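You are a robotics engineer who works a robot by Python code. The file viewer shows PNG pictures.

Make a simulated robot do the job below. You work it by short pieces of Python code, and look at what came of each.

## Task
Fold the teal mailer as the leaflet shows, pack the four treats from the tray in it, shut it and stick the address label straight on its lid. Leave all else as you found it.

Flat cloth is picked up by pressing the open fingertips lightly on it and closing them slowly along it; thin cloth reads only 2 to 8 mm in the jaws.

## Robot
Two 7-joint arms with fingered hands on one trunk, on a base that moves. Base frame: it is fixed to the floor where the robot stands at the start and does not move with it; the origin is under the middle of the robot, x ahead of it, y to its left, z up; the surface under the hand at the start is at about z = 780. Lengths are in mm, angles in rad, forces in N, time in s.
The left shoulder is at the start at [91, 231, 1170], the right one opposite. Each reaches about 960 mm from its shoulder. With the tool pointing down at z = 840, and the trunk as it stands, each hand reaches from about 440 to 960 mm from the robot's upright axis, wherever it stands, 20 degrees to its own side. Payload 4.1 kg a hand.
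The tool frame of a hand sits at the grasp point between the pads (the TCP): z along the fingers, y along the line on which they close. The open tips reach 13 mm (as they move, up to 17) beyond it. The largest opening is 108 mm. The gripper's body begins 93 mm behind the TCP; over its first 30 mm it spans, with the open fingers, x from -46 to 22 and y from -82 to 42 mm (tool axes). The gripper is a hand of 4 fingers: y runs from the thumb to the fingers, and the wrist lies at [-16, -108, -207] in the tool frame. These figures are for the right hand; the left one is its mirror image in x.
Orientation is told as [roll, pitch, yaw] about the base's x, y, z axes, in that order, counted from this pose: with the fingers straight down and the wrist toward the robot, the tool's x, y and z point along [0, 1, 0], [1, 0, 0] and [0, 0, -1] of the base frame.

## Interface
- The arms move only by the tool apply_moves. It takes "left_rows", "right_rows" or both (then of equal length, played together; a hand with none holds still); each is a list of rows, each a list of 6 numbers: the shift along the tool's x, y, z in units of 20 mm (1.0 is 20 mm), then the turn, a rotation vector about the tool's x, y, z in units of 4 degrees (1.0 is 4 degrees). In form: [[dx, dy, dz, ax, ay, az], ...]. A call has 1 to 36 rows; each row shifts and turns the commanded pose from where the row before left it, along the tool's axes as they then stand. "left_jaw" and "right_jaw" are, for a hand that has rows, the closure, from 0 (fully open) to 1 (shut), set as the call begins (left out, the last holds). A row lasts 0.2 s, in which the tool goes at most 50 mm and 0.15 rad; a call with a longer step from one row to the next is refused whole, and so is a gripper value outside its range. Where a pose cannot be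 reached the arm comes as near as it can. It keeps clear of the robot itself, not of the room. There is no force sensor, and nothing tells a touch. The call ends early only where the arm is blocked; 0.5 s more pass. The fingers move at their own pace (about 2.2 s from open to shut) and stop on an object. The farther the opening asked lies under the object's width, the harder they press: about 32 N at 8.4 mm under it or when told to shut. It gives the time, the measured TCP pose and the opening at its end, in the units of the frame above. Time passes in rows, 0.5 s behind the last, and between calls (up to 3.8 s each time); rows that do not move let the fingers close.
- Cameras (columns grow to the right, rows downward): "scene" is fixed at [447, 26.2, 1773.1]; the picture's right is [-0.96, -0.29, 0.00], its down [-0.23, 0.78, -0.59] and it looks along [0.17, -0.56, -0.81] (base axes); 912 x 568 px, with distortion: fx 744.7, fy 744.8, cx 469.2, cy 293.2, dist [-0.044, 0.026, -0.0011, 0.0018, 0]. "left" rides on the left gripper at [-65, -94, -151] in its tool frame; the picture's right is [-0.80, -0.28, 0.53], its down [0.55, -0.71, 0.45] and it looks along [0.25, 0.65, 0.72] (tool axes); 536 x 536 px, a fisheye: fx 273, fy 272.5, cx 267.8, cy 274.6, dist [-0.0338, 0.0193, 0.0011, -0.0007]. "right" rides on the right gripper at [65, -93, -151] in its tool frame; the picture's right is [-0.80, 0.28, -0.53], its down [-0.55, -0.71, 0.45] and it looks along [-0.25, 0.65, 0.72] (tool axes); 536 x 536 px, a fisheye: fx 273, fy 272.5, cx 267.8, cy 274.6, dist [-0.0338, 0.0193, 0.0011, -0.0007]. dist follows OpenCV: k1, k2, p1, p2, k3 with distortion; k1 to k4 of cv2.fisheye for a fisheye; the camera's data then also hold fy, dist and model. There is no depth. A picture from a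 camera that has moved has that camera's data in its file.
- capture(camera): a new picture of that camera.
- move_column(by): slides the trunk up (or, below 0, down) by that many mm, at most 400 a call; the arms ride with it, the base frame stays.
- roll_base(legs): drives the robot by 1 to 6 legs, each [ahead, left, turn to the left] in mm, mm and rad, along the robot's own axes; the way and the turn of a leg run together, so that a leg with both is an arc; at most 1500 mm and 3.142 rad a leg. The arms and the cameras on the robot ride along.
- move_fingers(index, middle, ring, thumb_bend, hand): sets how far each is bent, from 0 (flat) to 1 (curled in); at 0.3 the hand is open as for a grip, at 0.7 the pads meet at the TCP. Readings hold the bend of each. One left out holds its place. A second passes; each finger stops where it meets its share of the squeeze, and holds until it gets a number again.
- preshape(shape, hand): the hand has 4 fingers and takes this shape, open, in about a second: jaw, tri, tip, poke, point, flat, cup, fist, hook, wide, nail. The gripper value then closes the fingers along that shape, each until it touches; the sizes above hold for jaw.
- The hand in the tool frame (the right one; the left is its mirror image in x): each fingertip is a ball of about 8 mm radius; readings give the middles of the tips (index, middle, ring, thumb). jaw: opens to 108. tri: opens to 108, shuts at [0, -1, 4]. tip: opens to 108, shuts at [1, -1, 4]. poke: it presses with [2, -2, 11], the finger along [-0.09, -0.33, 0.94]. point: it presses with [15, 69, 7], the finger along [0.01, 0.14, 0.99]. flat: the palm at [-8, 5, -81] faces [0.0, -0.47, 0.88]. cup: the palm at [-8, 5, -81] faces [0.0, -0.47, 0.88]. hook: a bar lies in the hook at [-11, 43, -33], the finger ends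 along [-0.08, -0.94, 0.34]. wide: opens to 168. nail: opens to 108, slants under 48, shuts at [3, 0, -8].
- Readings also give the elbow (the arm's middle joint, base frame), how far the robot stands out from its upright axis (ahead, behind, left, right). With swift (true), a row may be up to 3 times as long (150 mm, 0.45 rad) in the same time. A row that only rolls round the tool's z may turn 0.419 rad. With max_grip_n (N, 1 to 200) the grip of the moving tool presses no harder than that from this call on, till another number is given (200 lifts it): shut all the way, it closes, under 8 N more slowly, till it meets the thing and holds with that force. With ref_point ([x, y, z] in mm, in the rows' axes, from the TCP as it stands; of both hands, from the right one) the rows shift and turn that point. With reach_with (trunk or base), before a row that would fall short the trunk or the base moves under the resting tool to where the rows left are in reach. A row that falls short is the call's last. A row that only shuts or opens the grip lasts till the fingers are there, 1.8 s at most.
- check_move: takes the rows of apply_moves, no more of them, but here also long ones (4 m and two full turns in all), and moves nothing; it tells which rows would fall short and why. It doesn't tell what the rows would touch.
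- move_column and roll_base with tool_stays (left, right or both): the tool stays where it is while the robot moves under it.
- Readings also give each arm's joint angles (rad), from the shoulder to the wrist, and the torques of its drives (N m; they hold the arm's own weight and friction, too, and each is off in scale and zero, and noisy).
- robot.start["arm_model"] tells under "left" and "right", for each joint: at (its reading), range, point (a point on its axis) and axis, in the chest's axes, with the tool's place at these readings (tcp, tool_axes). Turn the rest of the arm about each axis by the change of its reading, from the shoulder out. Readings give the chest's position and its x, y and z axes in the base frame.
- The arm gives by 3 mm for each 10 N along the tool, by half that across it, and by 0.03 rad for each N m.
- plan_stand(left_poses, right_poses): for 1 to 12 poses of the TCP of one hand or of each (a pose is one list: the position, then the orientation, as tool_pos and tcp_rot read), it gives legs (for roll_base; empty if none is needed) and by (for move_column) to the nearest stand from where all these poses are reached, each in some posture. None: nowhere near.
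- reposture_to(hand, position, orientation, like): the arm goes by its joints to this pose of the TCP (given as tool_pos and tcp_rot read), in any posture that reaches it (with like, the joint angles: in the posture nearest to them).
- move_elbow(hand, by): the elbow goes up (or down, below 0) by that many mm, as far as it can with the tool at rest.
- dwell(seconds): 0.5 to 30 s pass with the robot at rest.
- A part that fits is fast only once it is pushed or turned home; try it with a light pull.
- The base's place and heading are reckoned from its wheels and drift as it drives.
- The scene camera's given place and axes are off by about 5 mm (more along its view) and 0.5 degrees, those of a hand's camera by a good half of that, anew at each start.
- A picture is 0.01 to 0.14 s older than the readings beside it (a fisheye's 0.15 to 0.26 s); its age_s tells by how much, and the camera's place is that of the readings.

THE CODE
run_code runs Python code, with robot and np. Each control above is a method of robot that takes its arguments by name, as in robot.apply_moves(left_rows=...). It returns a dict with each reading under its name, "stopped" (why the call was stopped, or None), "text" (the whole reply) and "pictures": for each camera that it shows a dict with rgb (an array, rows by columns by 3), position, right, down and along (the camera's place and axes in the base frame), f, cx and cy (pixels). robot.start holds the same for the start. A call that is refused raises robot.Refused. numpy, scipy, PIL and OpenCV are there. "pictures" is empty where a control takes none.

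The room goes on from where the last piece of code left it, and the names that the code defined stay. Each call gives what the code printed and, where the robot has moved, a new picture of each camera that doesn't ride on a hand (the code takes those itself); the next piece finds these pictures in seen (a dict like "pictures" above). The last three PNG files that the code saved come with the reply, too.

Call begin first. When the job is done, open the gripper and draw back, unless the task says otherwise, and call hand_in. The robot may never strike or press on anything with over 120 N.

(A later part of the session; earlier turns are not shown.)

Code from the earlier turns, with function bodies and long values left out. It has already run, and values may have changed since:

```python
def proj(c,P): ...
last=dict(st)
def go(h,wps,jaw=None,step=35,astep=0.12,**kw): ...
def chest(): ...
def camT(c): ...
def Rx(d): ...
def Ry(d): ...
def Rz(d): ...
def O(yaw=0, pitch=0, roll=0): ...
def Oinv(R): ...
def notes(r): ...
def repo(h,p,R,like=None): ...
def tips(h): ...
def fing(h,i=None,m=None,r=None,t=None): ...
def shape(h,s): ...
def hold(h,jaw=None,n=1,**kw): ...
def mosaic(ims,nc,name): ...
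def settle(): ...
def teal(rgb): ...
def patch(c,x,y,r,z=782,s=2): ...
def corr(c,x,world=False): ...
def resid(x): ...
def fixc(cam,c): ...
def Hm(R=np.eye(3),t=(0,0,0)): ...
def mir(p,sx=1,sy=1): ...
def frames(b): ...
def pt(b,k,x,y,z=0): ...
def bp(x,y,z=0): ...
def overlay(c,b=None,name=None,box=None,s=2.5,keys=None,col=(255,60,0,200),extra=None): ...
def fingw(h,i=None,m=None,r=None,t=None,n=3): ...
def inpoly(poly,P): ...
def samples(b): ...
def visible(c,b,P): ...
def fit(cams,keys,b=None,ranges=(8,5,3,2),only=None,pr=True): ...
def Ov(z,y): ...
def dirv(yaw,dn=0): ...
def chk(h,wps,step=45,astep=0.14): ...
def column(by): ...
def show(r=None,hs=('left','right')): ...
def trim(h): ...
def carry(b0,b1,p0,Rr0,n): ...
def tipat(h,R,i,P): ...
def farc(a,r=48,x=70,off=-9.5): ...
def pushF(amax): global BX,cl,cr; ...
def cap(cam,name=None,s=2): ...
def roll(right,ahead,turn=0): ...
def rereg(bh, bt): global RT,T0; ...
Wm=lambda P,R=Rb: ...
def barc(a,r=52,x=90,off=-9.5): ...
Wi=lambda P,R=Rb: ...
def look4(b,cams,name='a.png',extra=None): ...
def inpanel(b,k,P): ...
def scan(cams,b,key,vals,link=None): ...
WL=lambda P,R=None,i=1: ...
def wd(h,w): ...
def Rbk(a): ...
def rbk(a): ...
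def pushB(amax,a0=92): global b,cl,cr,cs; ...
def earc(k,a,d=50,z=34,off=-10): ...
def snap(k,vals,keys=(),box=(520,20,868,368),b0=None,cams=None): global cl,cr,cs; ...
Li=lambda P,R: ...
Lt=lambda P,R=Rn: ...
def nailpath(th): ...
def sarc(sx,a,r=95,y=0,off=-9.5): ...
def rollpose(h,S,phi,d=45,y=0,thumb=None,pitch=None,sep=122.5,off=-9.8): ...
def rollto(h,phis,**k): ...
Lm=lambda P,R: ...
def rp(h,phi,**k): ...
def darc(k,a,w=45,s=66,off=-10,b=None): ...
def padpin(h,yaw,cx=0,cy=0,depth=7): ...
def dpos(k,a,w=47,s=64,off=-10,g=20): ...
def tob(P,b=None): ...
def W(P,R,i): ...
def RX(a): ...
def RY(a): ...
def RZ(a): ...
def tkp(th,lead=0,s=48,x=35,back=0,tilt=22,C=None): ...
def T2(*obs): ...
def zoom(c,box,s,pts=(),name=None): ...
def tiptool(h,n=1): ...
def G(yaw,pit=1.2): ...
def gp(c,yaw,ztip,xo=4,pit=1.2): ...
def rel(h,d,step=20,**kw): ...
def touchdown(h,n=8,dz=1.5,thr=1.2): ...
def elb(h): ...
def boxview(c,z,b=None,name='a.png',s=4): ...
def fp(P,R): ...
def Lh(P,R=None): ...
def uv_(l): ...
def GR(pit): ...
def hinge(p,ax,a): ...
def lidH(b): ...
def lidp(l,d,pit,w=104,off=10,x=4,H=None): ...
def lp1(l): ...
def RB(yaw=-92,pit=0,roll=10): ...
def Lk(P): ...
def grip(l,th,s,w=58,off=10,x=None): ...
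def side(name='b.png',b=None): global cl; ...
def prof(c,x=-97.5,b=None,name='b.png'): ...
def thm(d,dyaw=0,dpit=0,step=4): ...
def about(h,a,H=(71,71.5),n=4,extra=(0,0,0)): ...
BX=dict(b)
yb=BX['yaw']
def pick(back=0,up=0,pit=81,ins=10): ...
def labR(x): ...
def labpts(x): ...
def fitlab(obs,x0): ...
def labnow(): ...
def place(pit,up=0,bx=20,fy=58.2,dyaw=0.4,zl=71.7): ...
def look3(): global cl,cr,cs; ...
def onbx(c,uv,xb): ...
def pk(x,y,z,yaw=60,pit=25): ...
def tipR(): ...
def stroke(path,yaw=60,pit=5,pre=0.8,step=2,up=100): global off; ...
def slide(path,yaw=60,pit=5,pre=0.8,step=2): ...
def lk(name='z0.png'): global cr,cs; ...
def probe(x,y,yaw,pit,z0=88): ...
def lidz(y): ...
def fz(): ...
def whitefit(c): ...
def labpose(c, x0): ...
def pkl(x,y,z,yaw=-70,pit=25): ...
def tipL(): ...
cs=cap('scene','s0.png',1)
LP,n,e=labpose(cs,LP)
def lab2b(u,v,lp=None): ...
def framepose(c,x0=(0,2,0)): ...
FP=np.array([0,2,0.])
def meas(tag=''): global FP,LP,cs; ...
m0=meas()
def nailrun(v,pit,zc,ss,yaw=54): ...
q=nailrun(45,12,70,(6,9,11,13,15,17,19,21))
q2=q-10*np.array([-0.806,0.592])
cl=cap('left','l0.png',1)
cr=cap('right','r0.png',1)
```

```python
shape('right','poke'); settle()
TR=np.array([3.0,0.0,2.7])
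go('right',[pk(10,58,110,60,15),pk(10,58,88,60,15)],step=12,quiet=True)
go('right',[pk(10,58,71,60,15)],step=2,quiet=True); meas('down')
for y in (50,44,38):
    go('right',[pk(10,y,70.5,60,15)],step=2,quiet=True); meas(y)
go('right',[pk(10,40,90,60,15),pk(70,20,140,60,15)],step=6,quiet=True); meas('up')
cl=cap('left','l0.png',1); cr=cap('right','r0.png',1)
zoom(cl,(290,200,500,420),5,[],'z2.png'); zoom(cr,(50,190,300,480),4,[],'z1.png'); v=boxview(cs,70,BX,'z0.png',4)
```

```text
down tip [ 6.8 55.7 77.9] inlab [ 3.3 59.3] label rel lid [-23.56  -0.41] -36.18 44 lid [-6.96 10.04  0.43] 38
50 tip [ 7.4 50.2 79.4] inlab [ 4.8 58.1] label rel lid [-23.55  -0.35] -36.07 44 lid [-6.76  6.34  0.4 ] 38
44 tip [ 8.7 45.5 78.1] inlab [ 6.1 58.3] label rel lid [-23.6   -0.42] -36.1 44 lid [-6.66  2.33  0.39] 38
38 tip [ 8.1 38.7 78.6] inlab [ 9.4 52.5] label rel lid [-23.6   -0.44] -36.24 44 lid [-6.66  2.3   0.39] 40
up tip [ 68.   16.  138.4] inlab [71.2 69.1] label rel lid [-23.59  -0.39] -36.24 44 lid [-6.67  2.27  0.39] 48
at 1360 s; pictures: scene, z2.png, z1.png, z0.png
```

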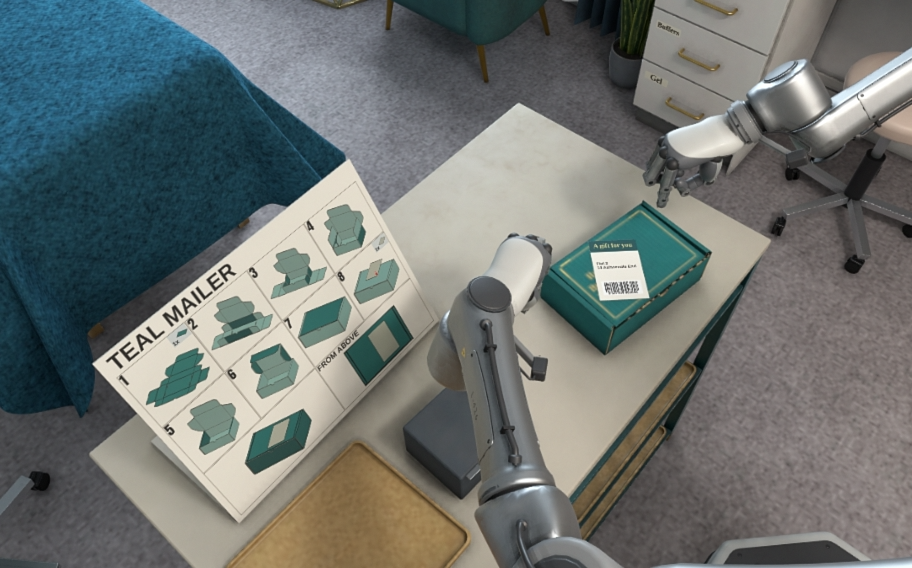

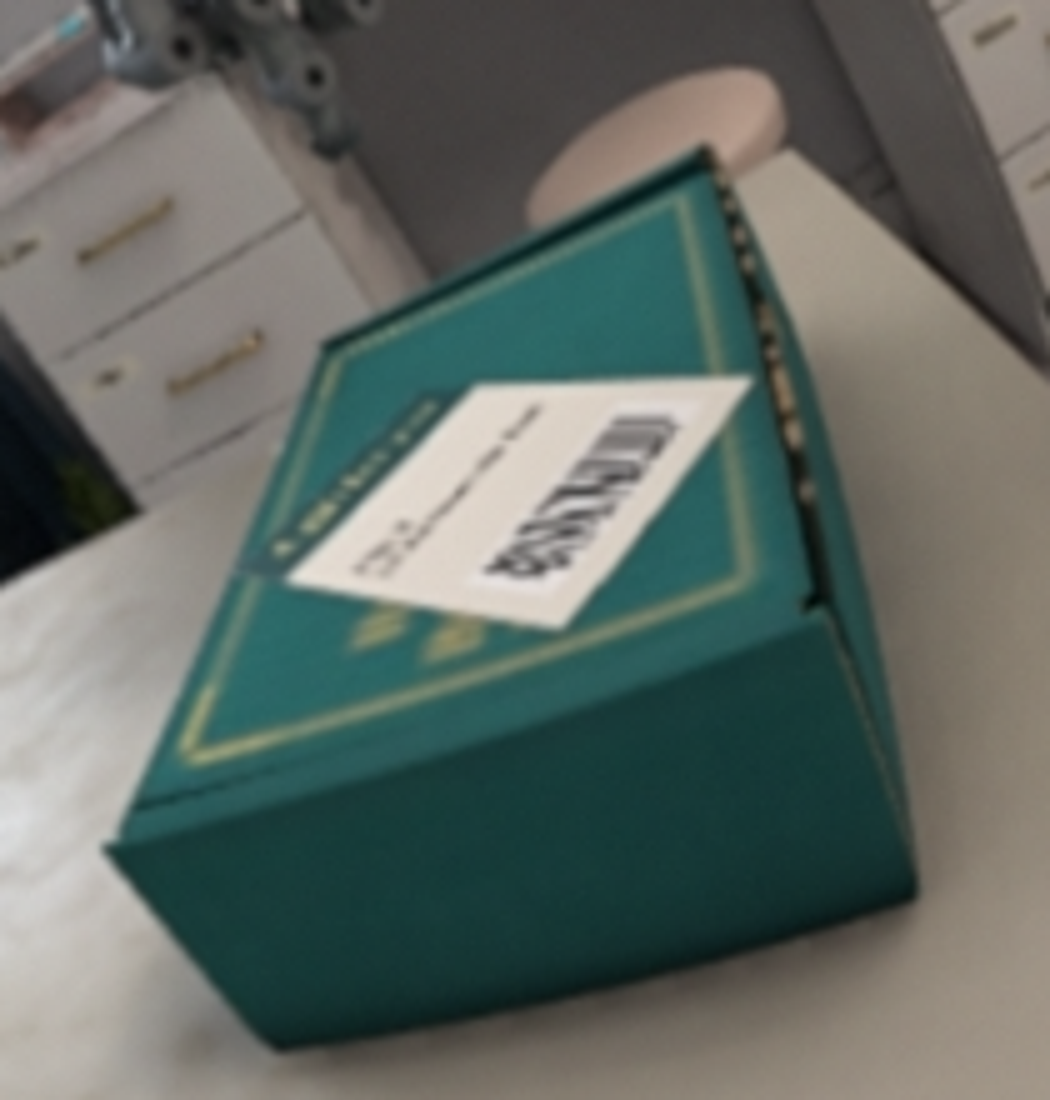

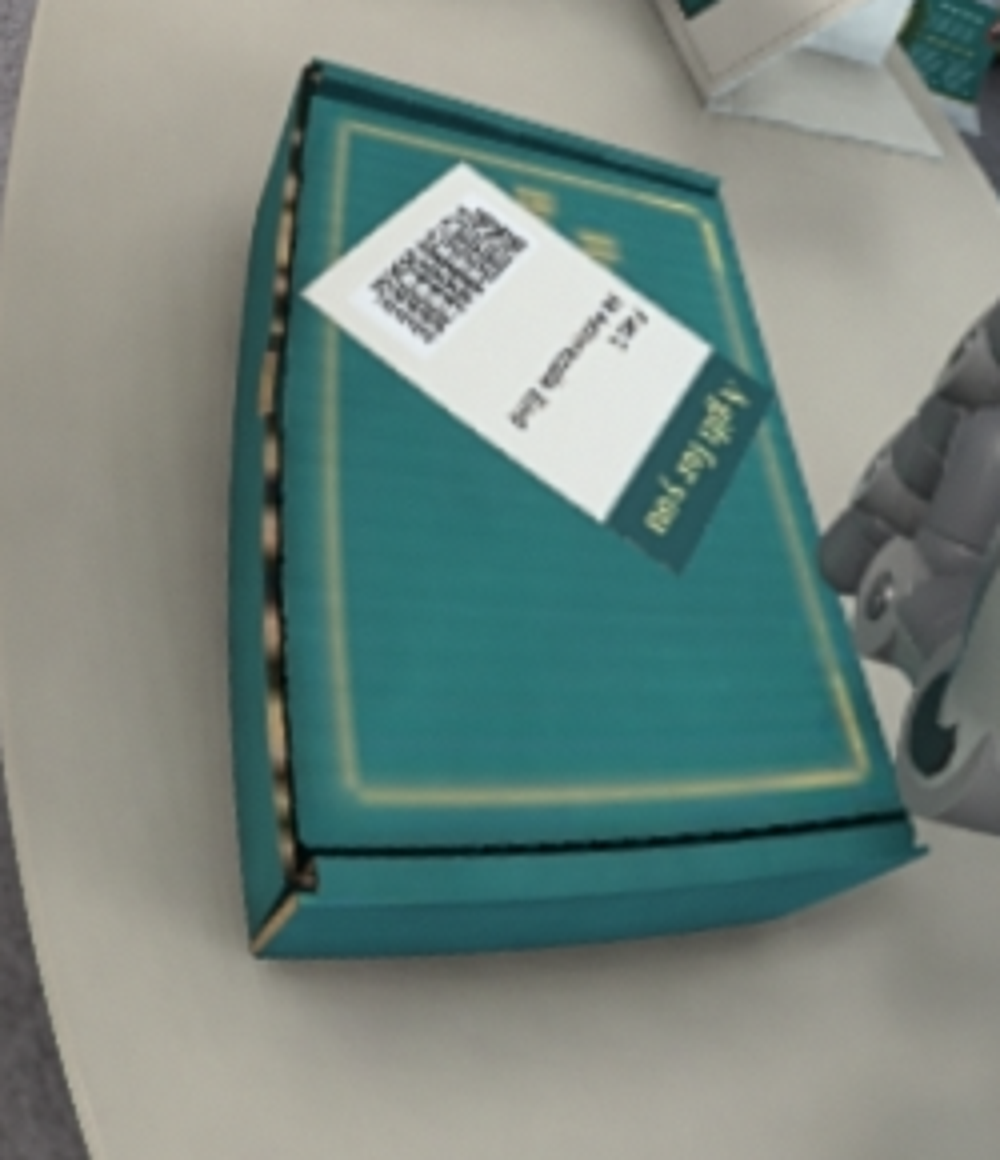

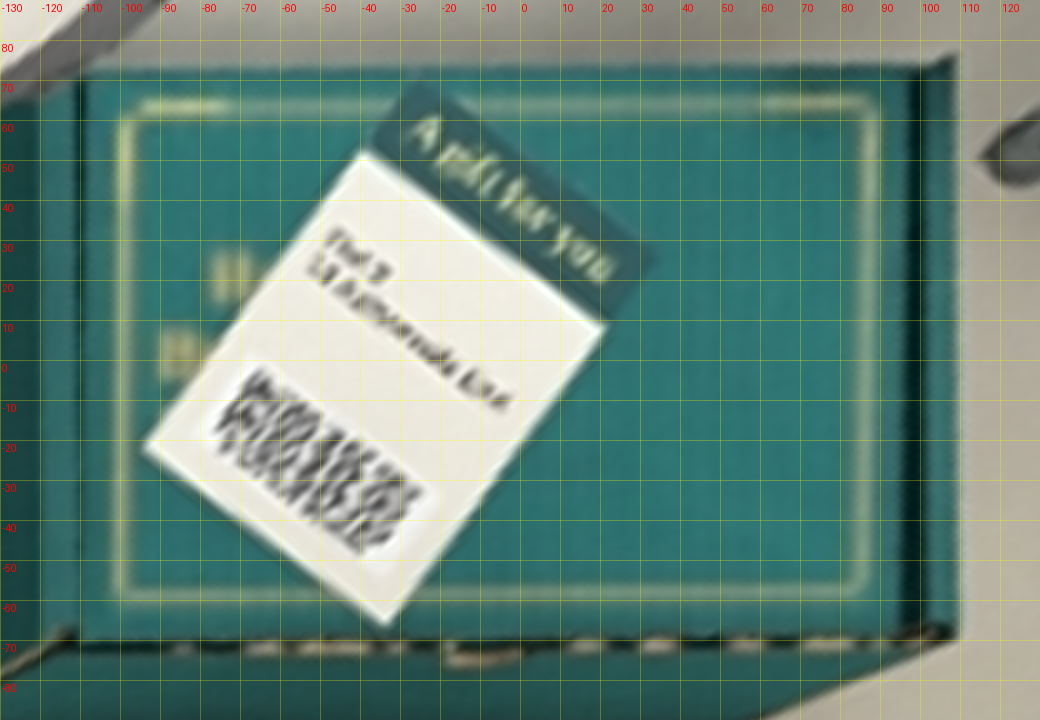

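```python
def rebase():
    global yb,LP,FP
    d=FP[:2]-RZ(FP[2])[:2,:2]@np.array([0,1.4]); p=bp(d[0],d[1],0)
    LP=np.r_[RZ(-FP[2])[:2,:2]@(LP[:2]-d),LP[2]-FP[2]]
    BX['x'],BX['y']=p[0],p[1]; BX['yaw']+=FP[2]; yb=BX['yaw']; FP=np.array([0,1.4,0])
rebase(); meas()
print(BX['x'],BX['y'],yb, tob(bp(1,2,3),BX))
wl=[(bp(-140,10,175),O(yb-35,20)),(bp(-82,0,130),O(yb,0))]
chk('left',wl+[(bp(-82,0,45),O(yb,0))])
```

```text
tip [ 74.7  14.6 138.4] inlab [71.2 69.1] label rel lid [-23.58  -0.4 ] -36.25 44 lid [0.01 1.41 0.  ] 48
733.1484438732226 132.43402843398775 -9.44092100263446 [1. 2. 3.]
13 every row is in reach
left fingertips at the last pose, as now bent (base frame): [[463.0, -675.0, 824.0], [466.0, -662.0, 878.0], [472.0, -646.0, 887.0], [457.0, -676.0, 871.0]]
at 1360 s; pictures: scene, s0.png
```

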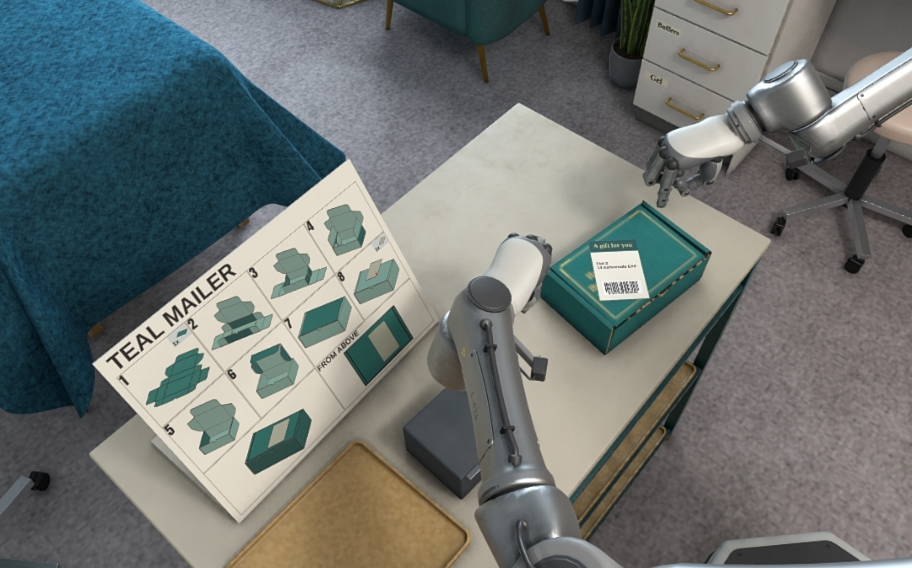

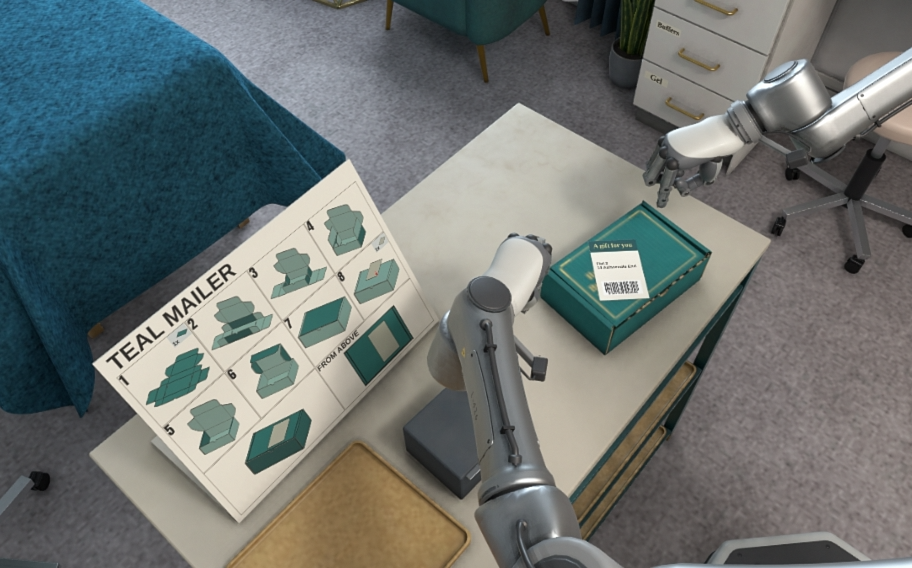

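```python
go('right',[pk(110,10,140,54,12)],step=15,quiet=True)
go('left',wl,step=20)
shape('left','wide'); hold('left',0.0,4,max_grip_n=25); settle()
print(last['left_grip_width'],tiptool('left').round(1).tolist())
trim('left')
print([tob(t,BX).round(1) for t in tips('left')])
cr=cap('right','r0.png',1.8)
```

```text
left: pos [653.  147.7 911.9] err [ 0.7  1.8 -0. ] [-0.1 -0.  -0.1] w 0.0 q [ 0.74  0.2  -0.91  1.65  0.19 -1.48  0.97]
167.8 [[-8.9, 92.3, -18.9], [9.5, 92.1, -18.5], [27.1, 92.2, -22.7], [10.1, -90.2, -16.2]]
[array([-73. ,  93.8, 150. ]), array([-91.4,  93.6, 149.6]), array([-109. ,   93.7,  153.7]), array([-92.2, -88.7, 147.6])]
at 1368 s; pictures: scene, r0.png
```

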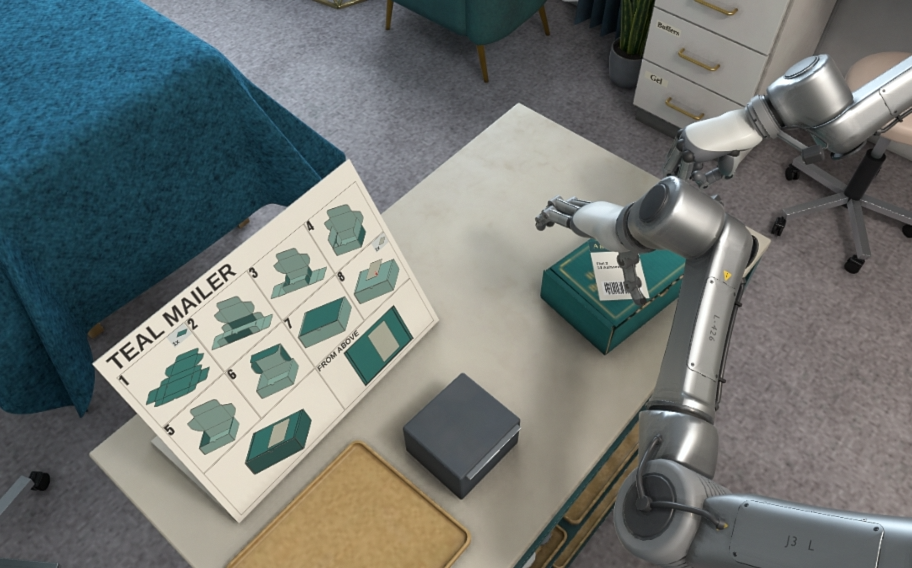

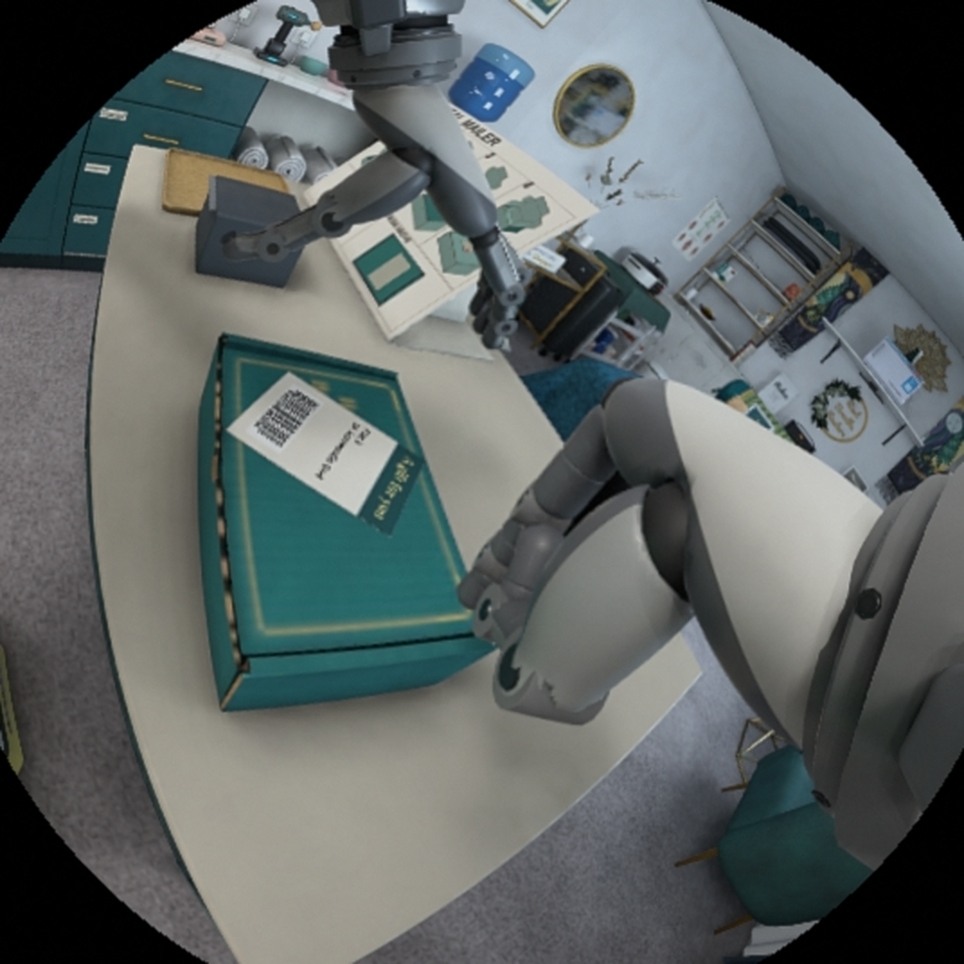

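```python
hold('left',0.075,3); settle()
print(last['left_grip_width'],tiptool('left').round(1).tolist())
go('left',[(bp(-80,-2,75),O(yb,0)),(bp(-80,-2,52),O(yb,0))],step=6)
print([tob(t,BX).round(1) for t in tips('left')])
cr=cap('right','r0.png',1); zoom(cr,(60,80,320,330),4,[],'z1.png')
cl=cap('left','l0.png',1.8)
```

```text
154.4 [[-8.1, 85.1, -13.2], [9.3, 84.6, -13.2], [26.9, 85.7, -16.8], [9.8, -85.0, -12.9]]
left: pos [655.  144.2 835.9] err [1.1 0.7 2. ] [-0.5  0.1 -0.1] w 156.6 q [ 0.67  0.18 -0.97  1.5   0.13 -1.31  1.  ]
[array([-70.7,  84. ,  66.5]), array([-88.1,  83.6,  66.5]), array([-105.7,   84.7,   70.1]), array([-89.7, -87.9,  68.4])]
at 1373 s; pictures: scene, r0.png, z1.png, l0.png
```

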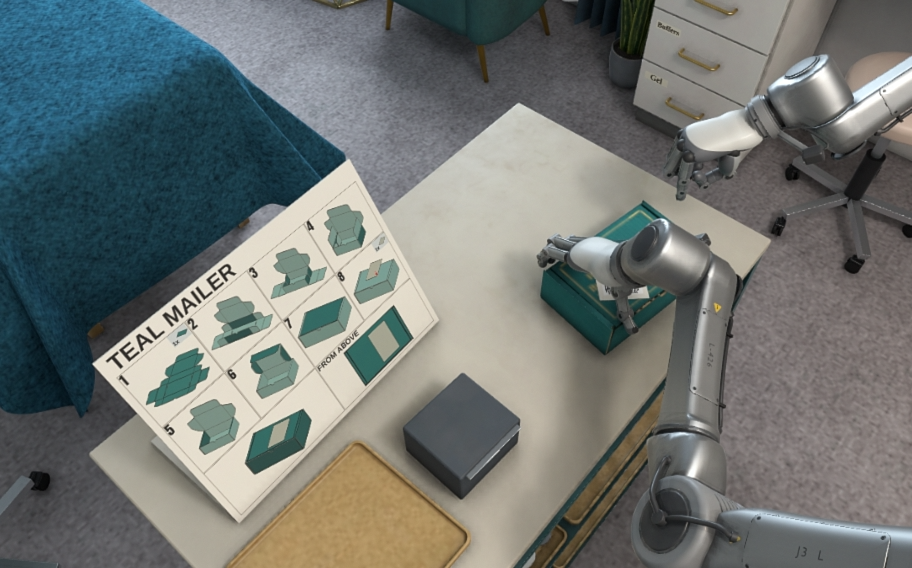

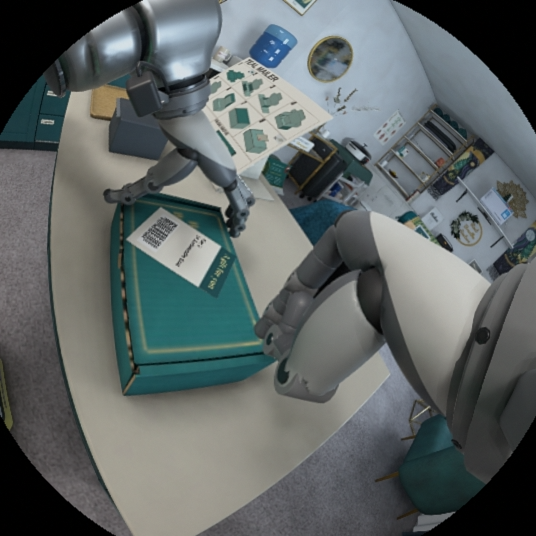

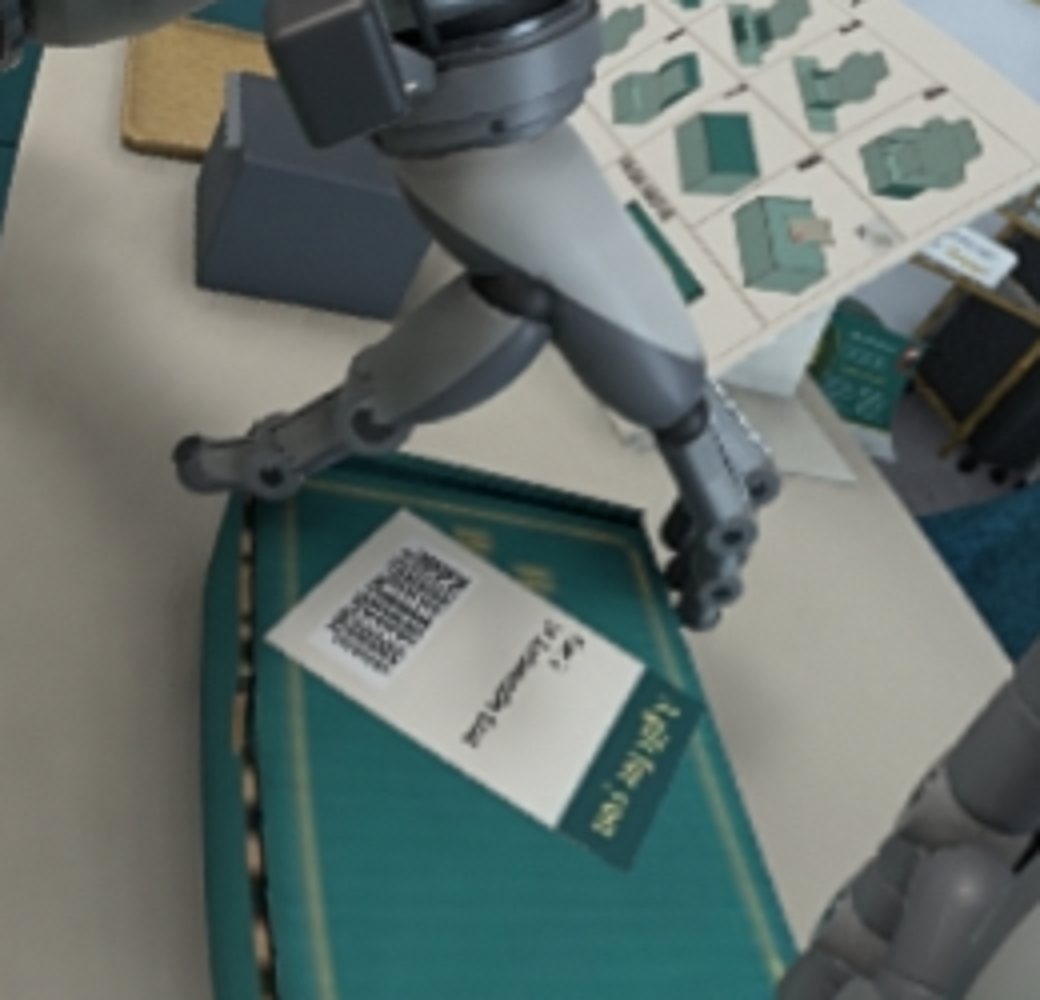

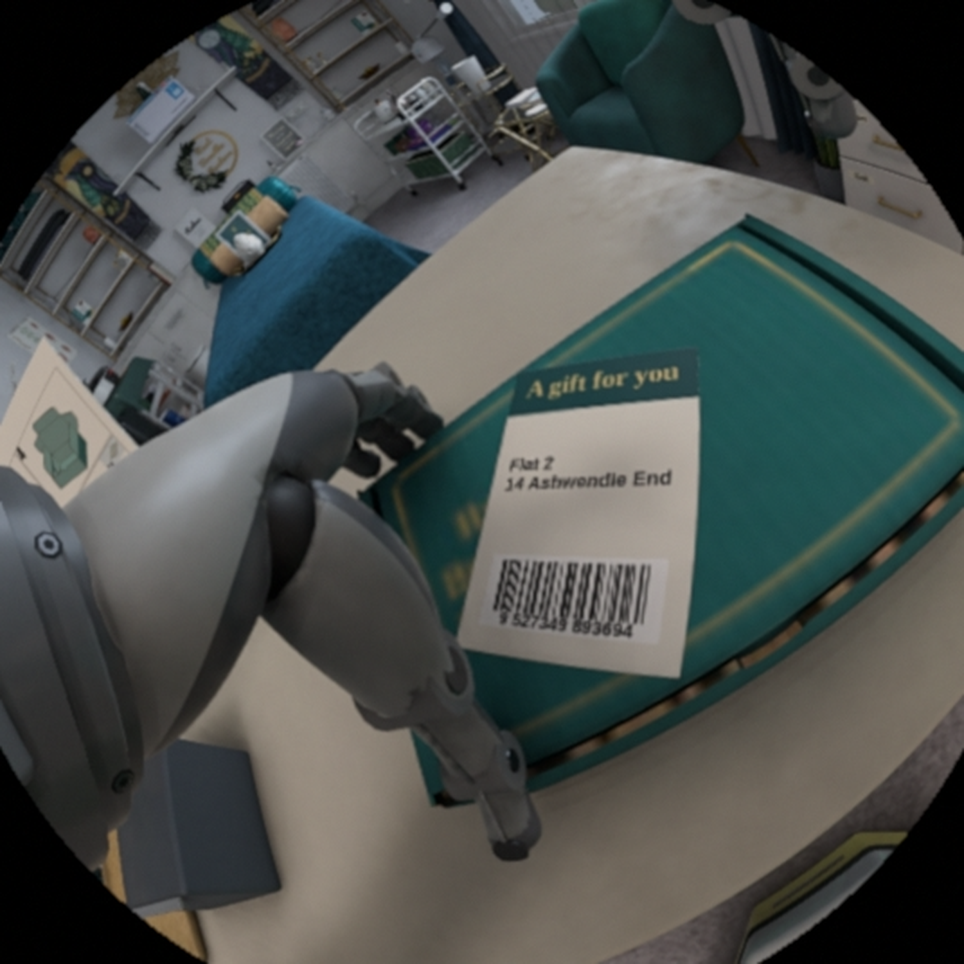

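```python
go('left',[(bp(-80,-2,110),O(yb,0)),(bp(-95,45,115),O(yb-35,0))],step=10,quiet=True)
shape('left','jaw'); hold('left',0.2,4,max_grip_n=30); settle()
tl=tiptool('left'); print(last['left_grip_width'],tl.round(1).tolist())
Rl=O(yb-30,0); Rb=RZ(-yb)@Rl
o=np.array([Rb@t for t in tl]); print(o.round(1))
px=-115-8.3-3-o[3,0]; py=72.5+8.3+3-o[0,1]; print(px,py)
chk('left',[(bp(px,py,100),Rl),(bp(px,py,55),Rl)])
go('left',[(bp(px,py,100),Rl)],step=8); trim('left')
go('left',[(bp(px,py,60),Rl)],step=5)
print([tob(t,BX).round(1) for t in tips('left')])
cr=cap('right','r0.png',1); zoom(cr,(60,80,320,330),4,[],'z1.png')
cl=cap('left','l0.png',1.8)
```

```text
85.5 [[-8.0, 51.5, 4.4], [9.3, 51.3, 4.8], [27.2, 51.2, -0.4], [5.8, -51.7, 3.6]]
[[ 32.7  40.6  -4.4]
 [ 17.6  49.1  -4.8]
 [  2.   57.9   0.4]
 [-30.9 -41.9  -3.6]]
-95.42705265805027 43.1996917051014
2 every row is in reach
left fingertips at the last pose, as now bent (base frame): [[522.0, -734.0, 833.0], [537.0, -726.0, 833.0], [553.0, -718.0, 837.0], [488.0, -636.0, 834.0]]
left: pos [647.9 192.7 881.9] err [ 1.8  2.  -0. ] [ 0.1 -0.  -0.2] w 85.5 q [ 0.83  0.32 -0.94  1.48  0.6  -1.08  0.43]
left: pos [646.3 188.9 842.5] err [ 0.2 -1.8  0.6] [0.2 0.1 0.3] w 85.5 q [ 0.8   0.3  -0.98  1.41  0.56 -0.99  0.43]
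[array([-62.5,  82.2,  56.2]), array([-77.6,  90.6,  55.9]), array([-93.2,  99.4,  61.2]), array([-125.6,   -0.6,   56.9])]
at 1383 s; pictures: scene, r0.png, z1.png, l0.png
```

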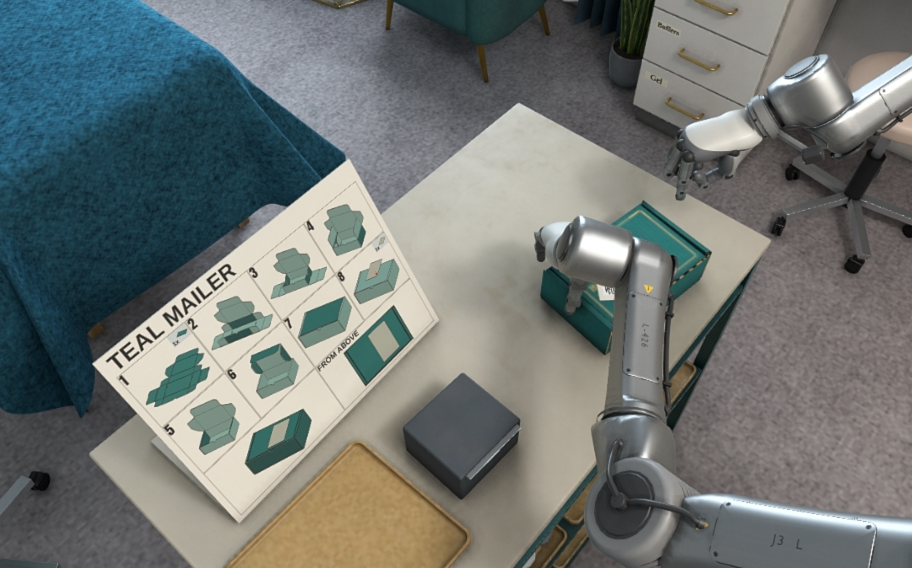

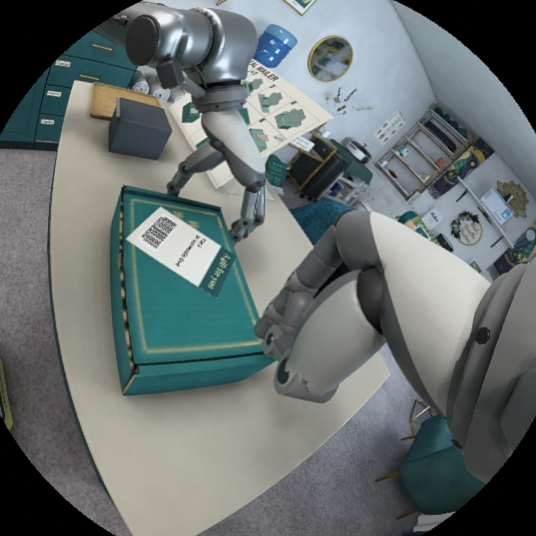

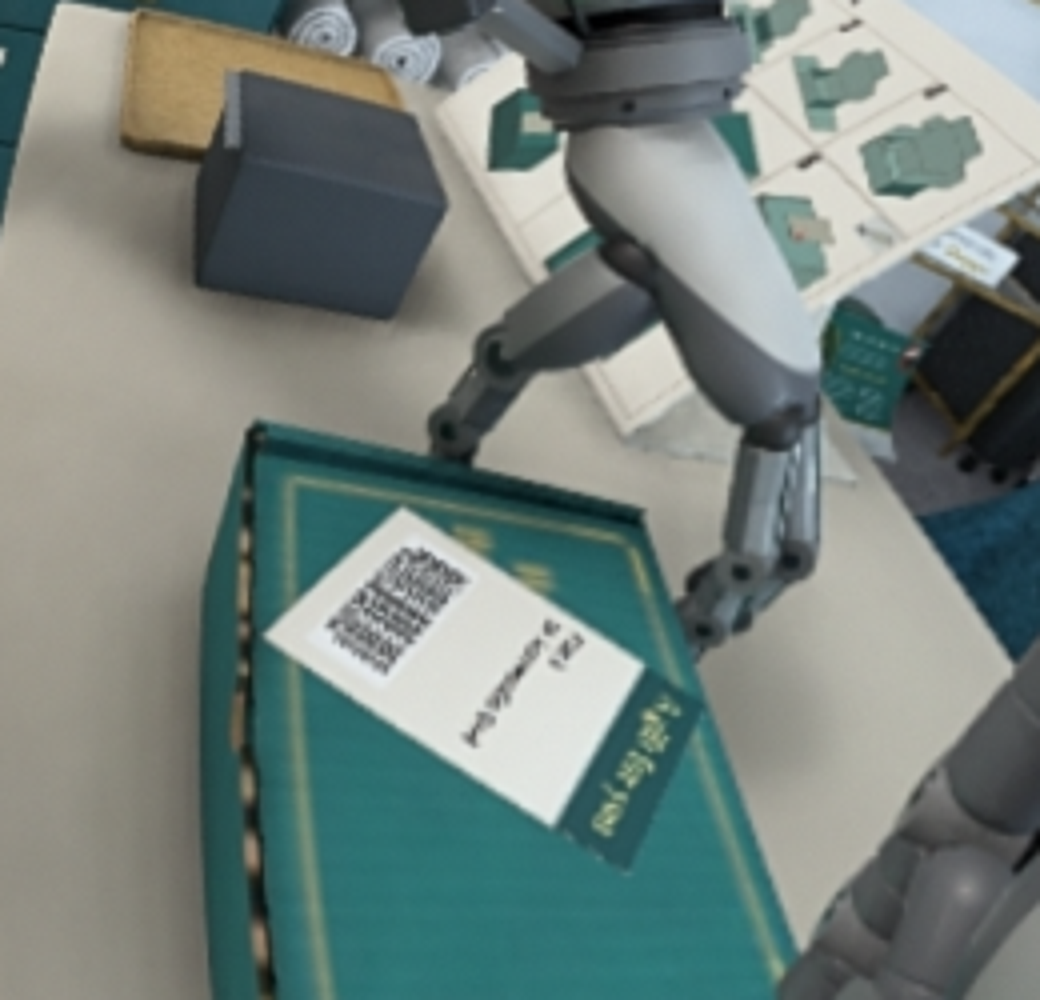

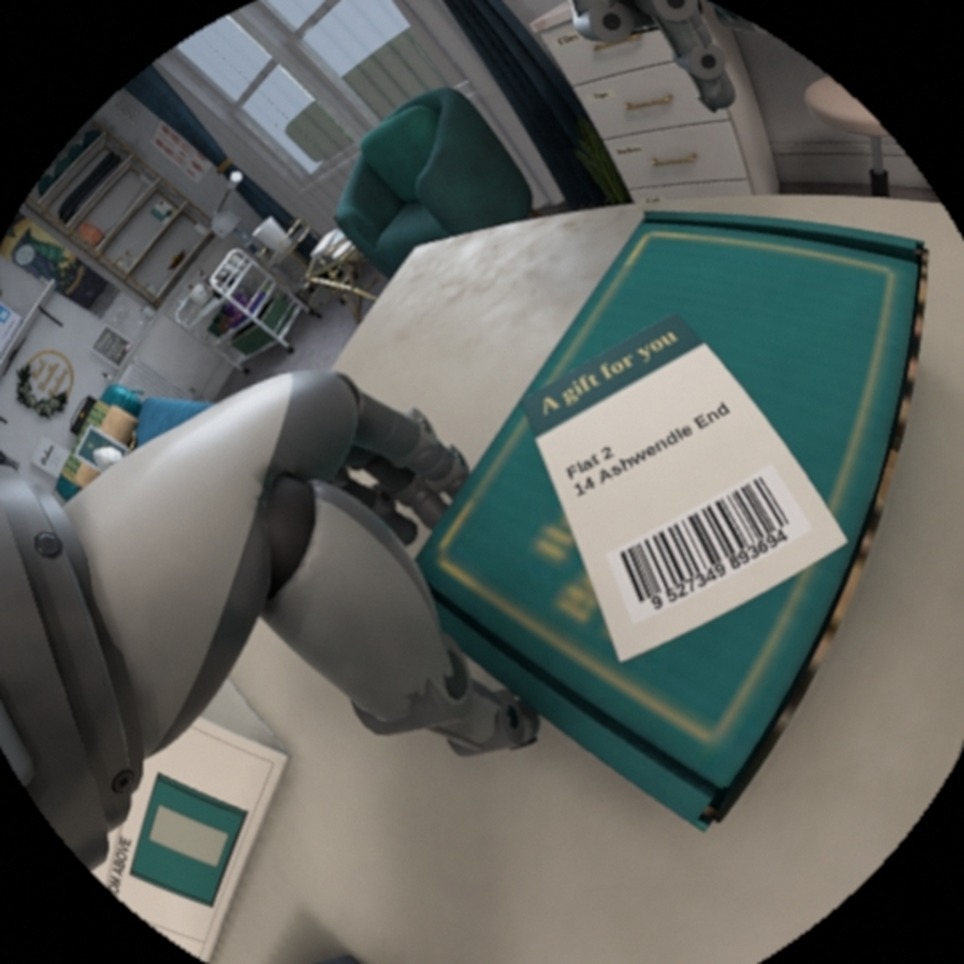

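```python
go('left',[(bp(px+1.5,py-0.5,60),Rl)],step=2,quiet=True)
shape('right','nail'); hold('right',0.7,5,max_grip_n=25)
r=robot.move_fingers(index=0.95,hand='right'); settle()
TR=np.array([-0.7,-25.0,-9.4])
LPl=LP.copy(); FPl=FP.copy()
def measl(tag=''):
    global cl,LPl,FPl
    cl=cap('left','l0.png',1); LPl,n,e=labpose(cl,LPl); FPl,m=framepose(cl,FPl)
    r=RZ(-FPl[2])[:2,:2]@(LPl[:2]-FPl[:2]); t=tob(tips('right')[3],BX)
    d=RZ(-LPl[2])[:2,:2]@(t[:2]-LPl[:2])
    print(tag,'tip',t.round(1),'inlab',d.round(1),'rel',r.round(2),round(LPl[2]-FPl[2],2),n,'lid',FPl.round(1),m,'T',last['right_joint torques'][:4])
    return np.r_[r,LPl[2]-FPl[2]]
m0=measl(); m0=measl()
vv=-12; c0=lab2b(38+13,vv)+np.array([2,3]); print(c0)
go('right',[pk(c0[0]+30,c0[1],125,54,12),pk(c0[0],c0[1],100,54,12),pk(c0[0],c0[1],84,54,12)],step=10,quiet=True); measl('above')
go('right',[pk(c0[0],c0[1],68,54,12)],step=2,quiet=True); measl('down')
ims=[]
def push(ss,zc=68,pit=12):
    global q
    for s in ss:
        q=c0+s*np.array([-0.806,0.592])
        go('right',[pk(q[0],q[1],zc,54,pit)],step=1,quiet=True)
        m=measl(s)
        u=proj(cl,bp(*lab2b(38,vv),76)).round().astype(int)
        ims.append(zoom(cl,(u[0]-30,u[1]-35,u[0]+30,u[1]+25),6,[],'z2.png'))
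        if np.abs(m-m0).max()>1.2: break
    mosaic(ims[-6:],3,'m.png')
push((6,10,14,17,20,23))
```

```text
tip [131.8  -5.8 145.2] inlab [129.8  87.3] rel [-23.45  -0.24] -36.28 44 lid [-1.1  0.3  0.2] 48 T [17.84, 11.03, 8.66, 1.83]
 tip [131.8  -5.8 145.2] inlab [129.8  87.3] rel [-23.45  -0.24] -36.27 44 lid [-1.1  0.3  0.2] 48 T [17.84, 11.03, 8.66, 1.83]
[ 12.46515024 -35.8192891 ]
above tip [ 12.1 -37.6  83.2] inlab [51.5 -9.2] rel [-23.78  -0.07] -36.04 35 lid [-0.4  0.2  0.1] 25 T [18.2, 8.78, 8.93, 4.0]
down tip [ 10.2 -38.9  77.4] inlab [ 50.5 -13.1] rel [-23.7    0.02] -35.93 32 lid [0.8 1.3 0. ] 24 T [12.98, 4.59, 2.73, 1.74]
6 tip [  7.4 -35.3  77.4] inlab [ 48.3 -12.6] rel [-23.85   0.02] -35.89 32 lid [-0.6  3.3  0. ] 24 T [13.71, 4.18, 2.93, 1.27]
10 tip [  2.9 -32.7  78.3] inlab [ 44.5 -11.8] rel [-24.05   0.03] -36.03 30 lid [-2.2  3.   0.2] 24 T [13.65, 4.69, 4.31, 1.47]
14 tip [  0.9 -31.6  78.1] inlab [ 44.6 -11.6] rel [-23.97   0.04] -36.1 30 lid [-4.4  4.   0.1] 23 T [13.48, 3.01, 3.16, 1.38]
17 tip [  0.6 -29.6  76. ] inlab [ 46.  -11.8] rel [-23.81   0.14] -36.13 30 lid [-5.9  6.9  0.2] 23 T [14.14, 2.4, 3.99, 1.53]
20 tip [ -7.1 -26.5  76.3] inlab [ 38.2 -15.5] rel [-23.48   0.24] -36.0 28 lid [-5.5  8.3  0.1] 25 T [12.75, 4.56, 3.15, 0.73]
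23 tip [ -9.1 -24.7  77.2] inlab [ 35.2 -15.2] rel [-23.25   0.26] -36.1 25 lid [-5.3  8.1  0.1] 24 T [13.34, 6.31, 3.94, 0.69]
at 1403 s; pictures: scene, l0.png, z2.png, m.png
```

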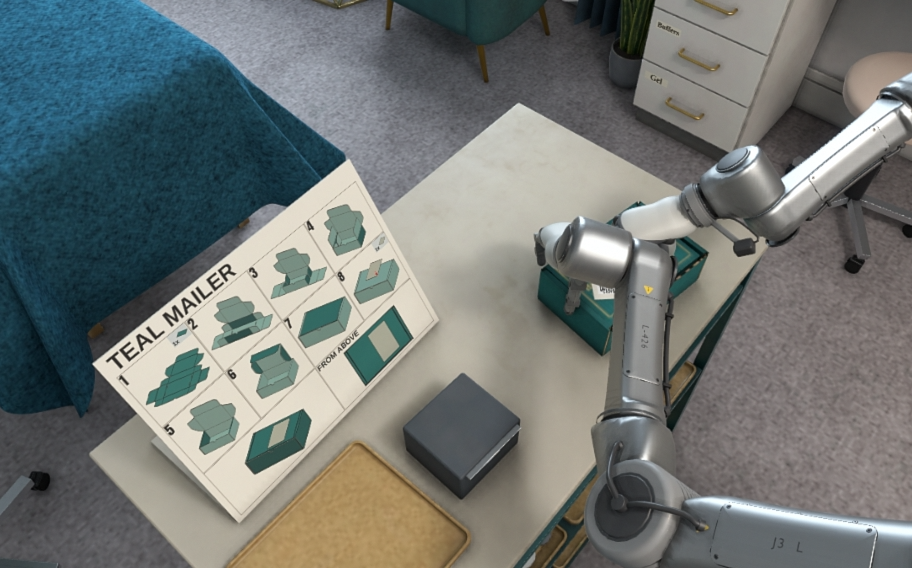

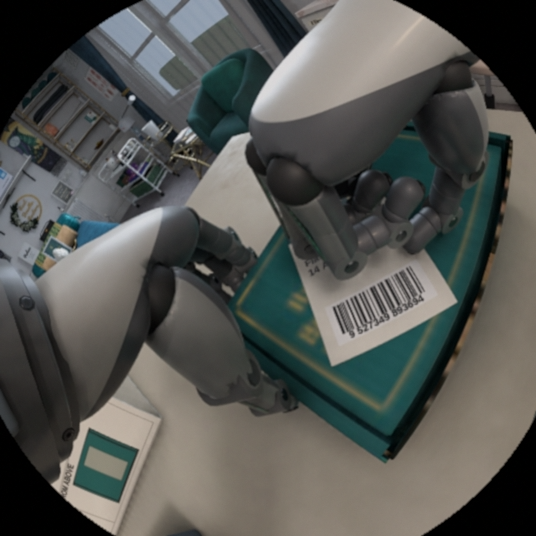

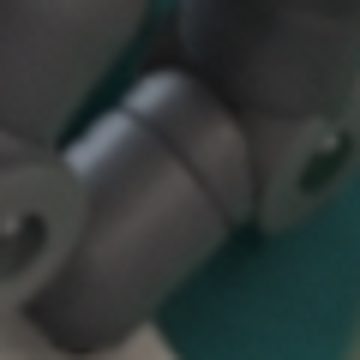

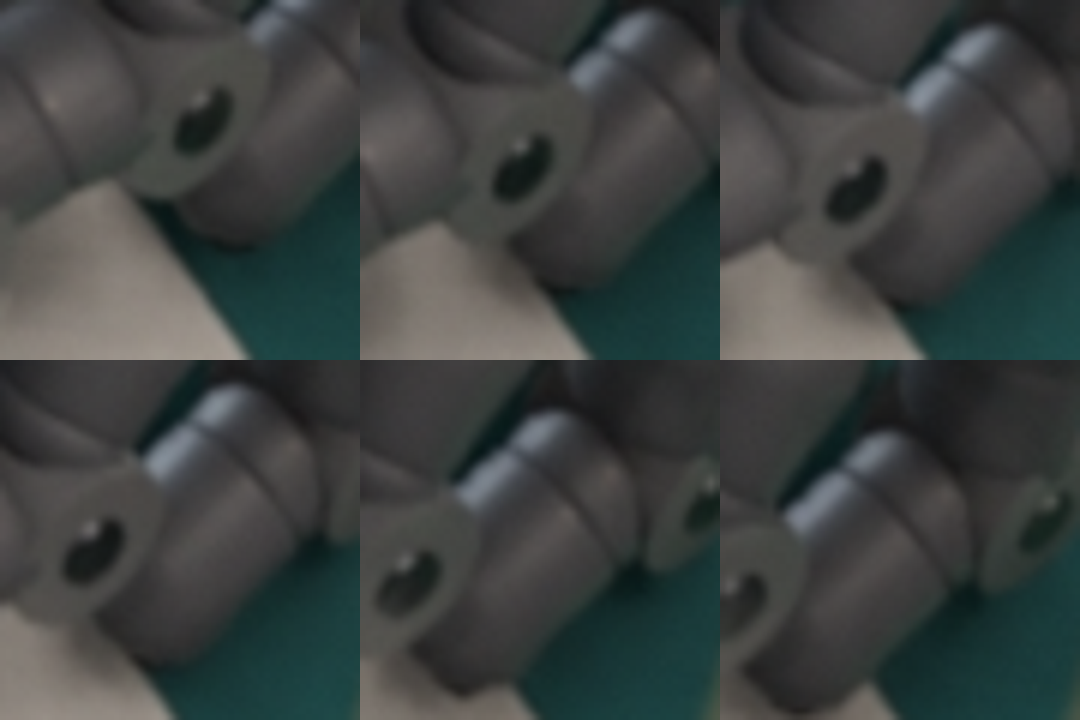

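```python
go('right',[pk(q[0],q[1],80,54,12),pk(q[0]+10,q[1]-5,100,54,10),pk(50,-10,115,20,0)],step=6,quiet=True)
ims=[]
for j in (0.7,0.56,0.5,0.44,0.38):
    hold('right',j,3); settle()
    t=tiptool('right'); print(j,last['right_grip_width'],t[[0,3]].round(1).tolist(),last['right_bend'])
    cl=cap('left','l0.png',1); u=proj(cl,tips('right')[3]).round().astype(int)
    ims.append(zoom(cl,(u[0]-35,u[1]-50,u[0]+35,u[1]+20),6,[],'z2.png'))
mosaic(ims,3,'m.png'); measl()
cl=cap('left','l0.png',1.8)
```

```text
0.7 32.6 [[1.1, 23.3, -6.9], [-0.0, -24.2, -8.6]] [0.66, 0.93, 0.95, 0.3]
0.56 47.2 [[-0.2, 31.0, -6.6], [-2.5, -32.2, -9.0]] [0.58, 0.93, 0.95, 0.29]
0.5 53.5 [[-0.3, 35.1, -4.9], [-1.7, -34.8, -6.0]] [0.54, 0.93, 0.95, 0.32]
0.44 59.1 [[0.3, 38.0, -1.3], [-2.0, -37.7, -2.6]] [0.5, 0.93, 0.95, 0.38]
0.38 67.2 [[0.2, 41.0, 1.5], [-3.9, -40.8, -0.3]] [0.46, 0.93, 0.95, 0.44]
 tip [ 58.4 -25.8 103.9] inlab [95.6 23.4] rel [-28.17   6.94] -36.26 24 lid [-5.3  2.9  1.9] 24 T [20.14, 8.34, 8.99, 3.1]
at 1415 s; pictures: scene, z2.png, m.png, l0.png
```

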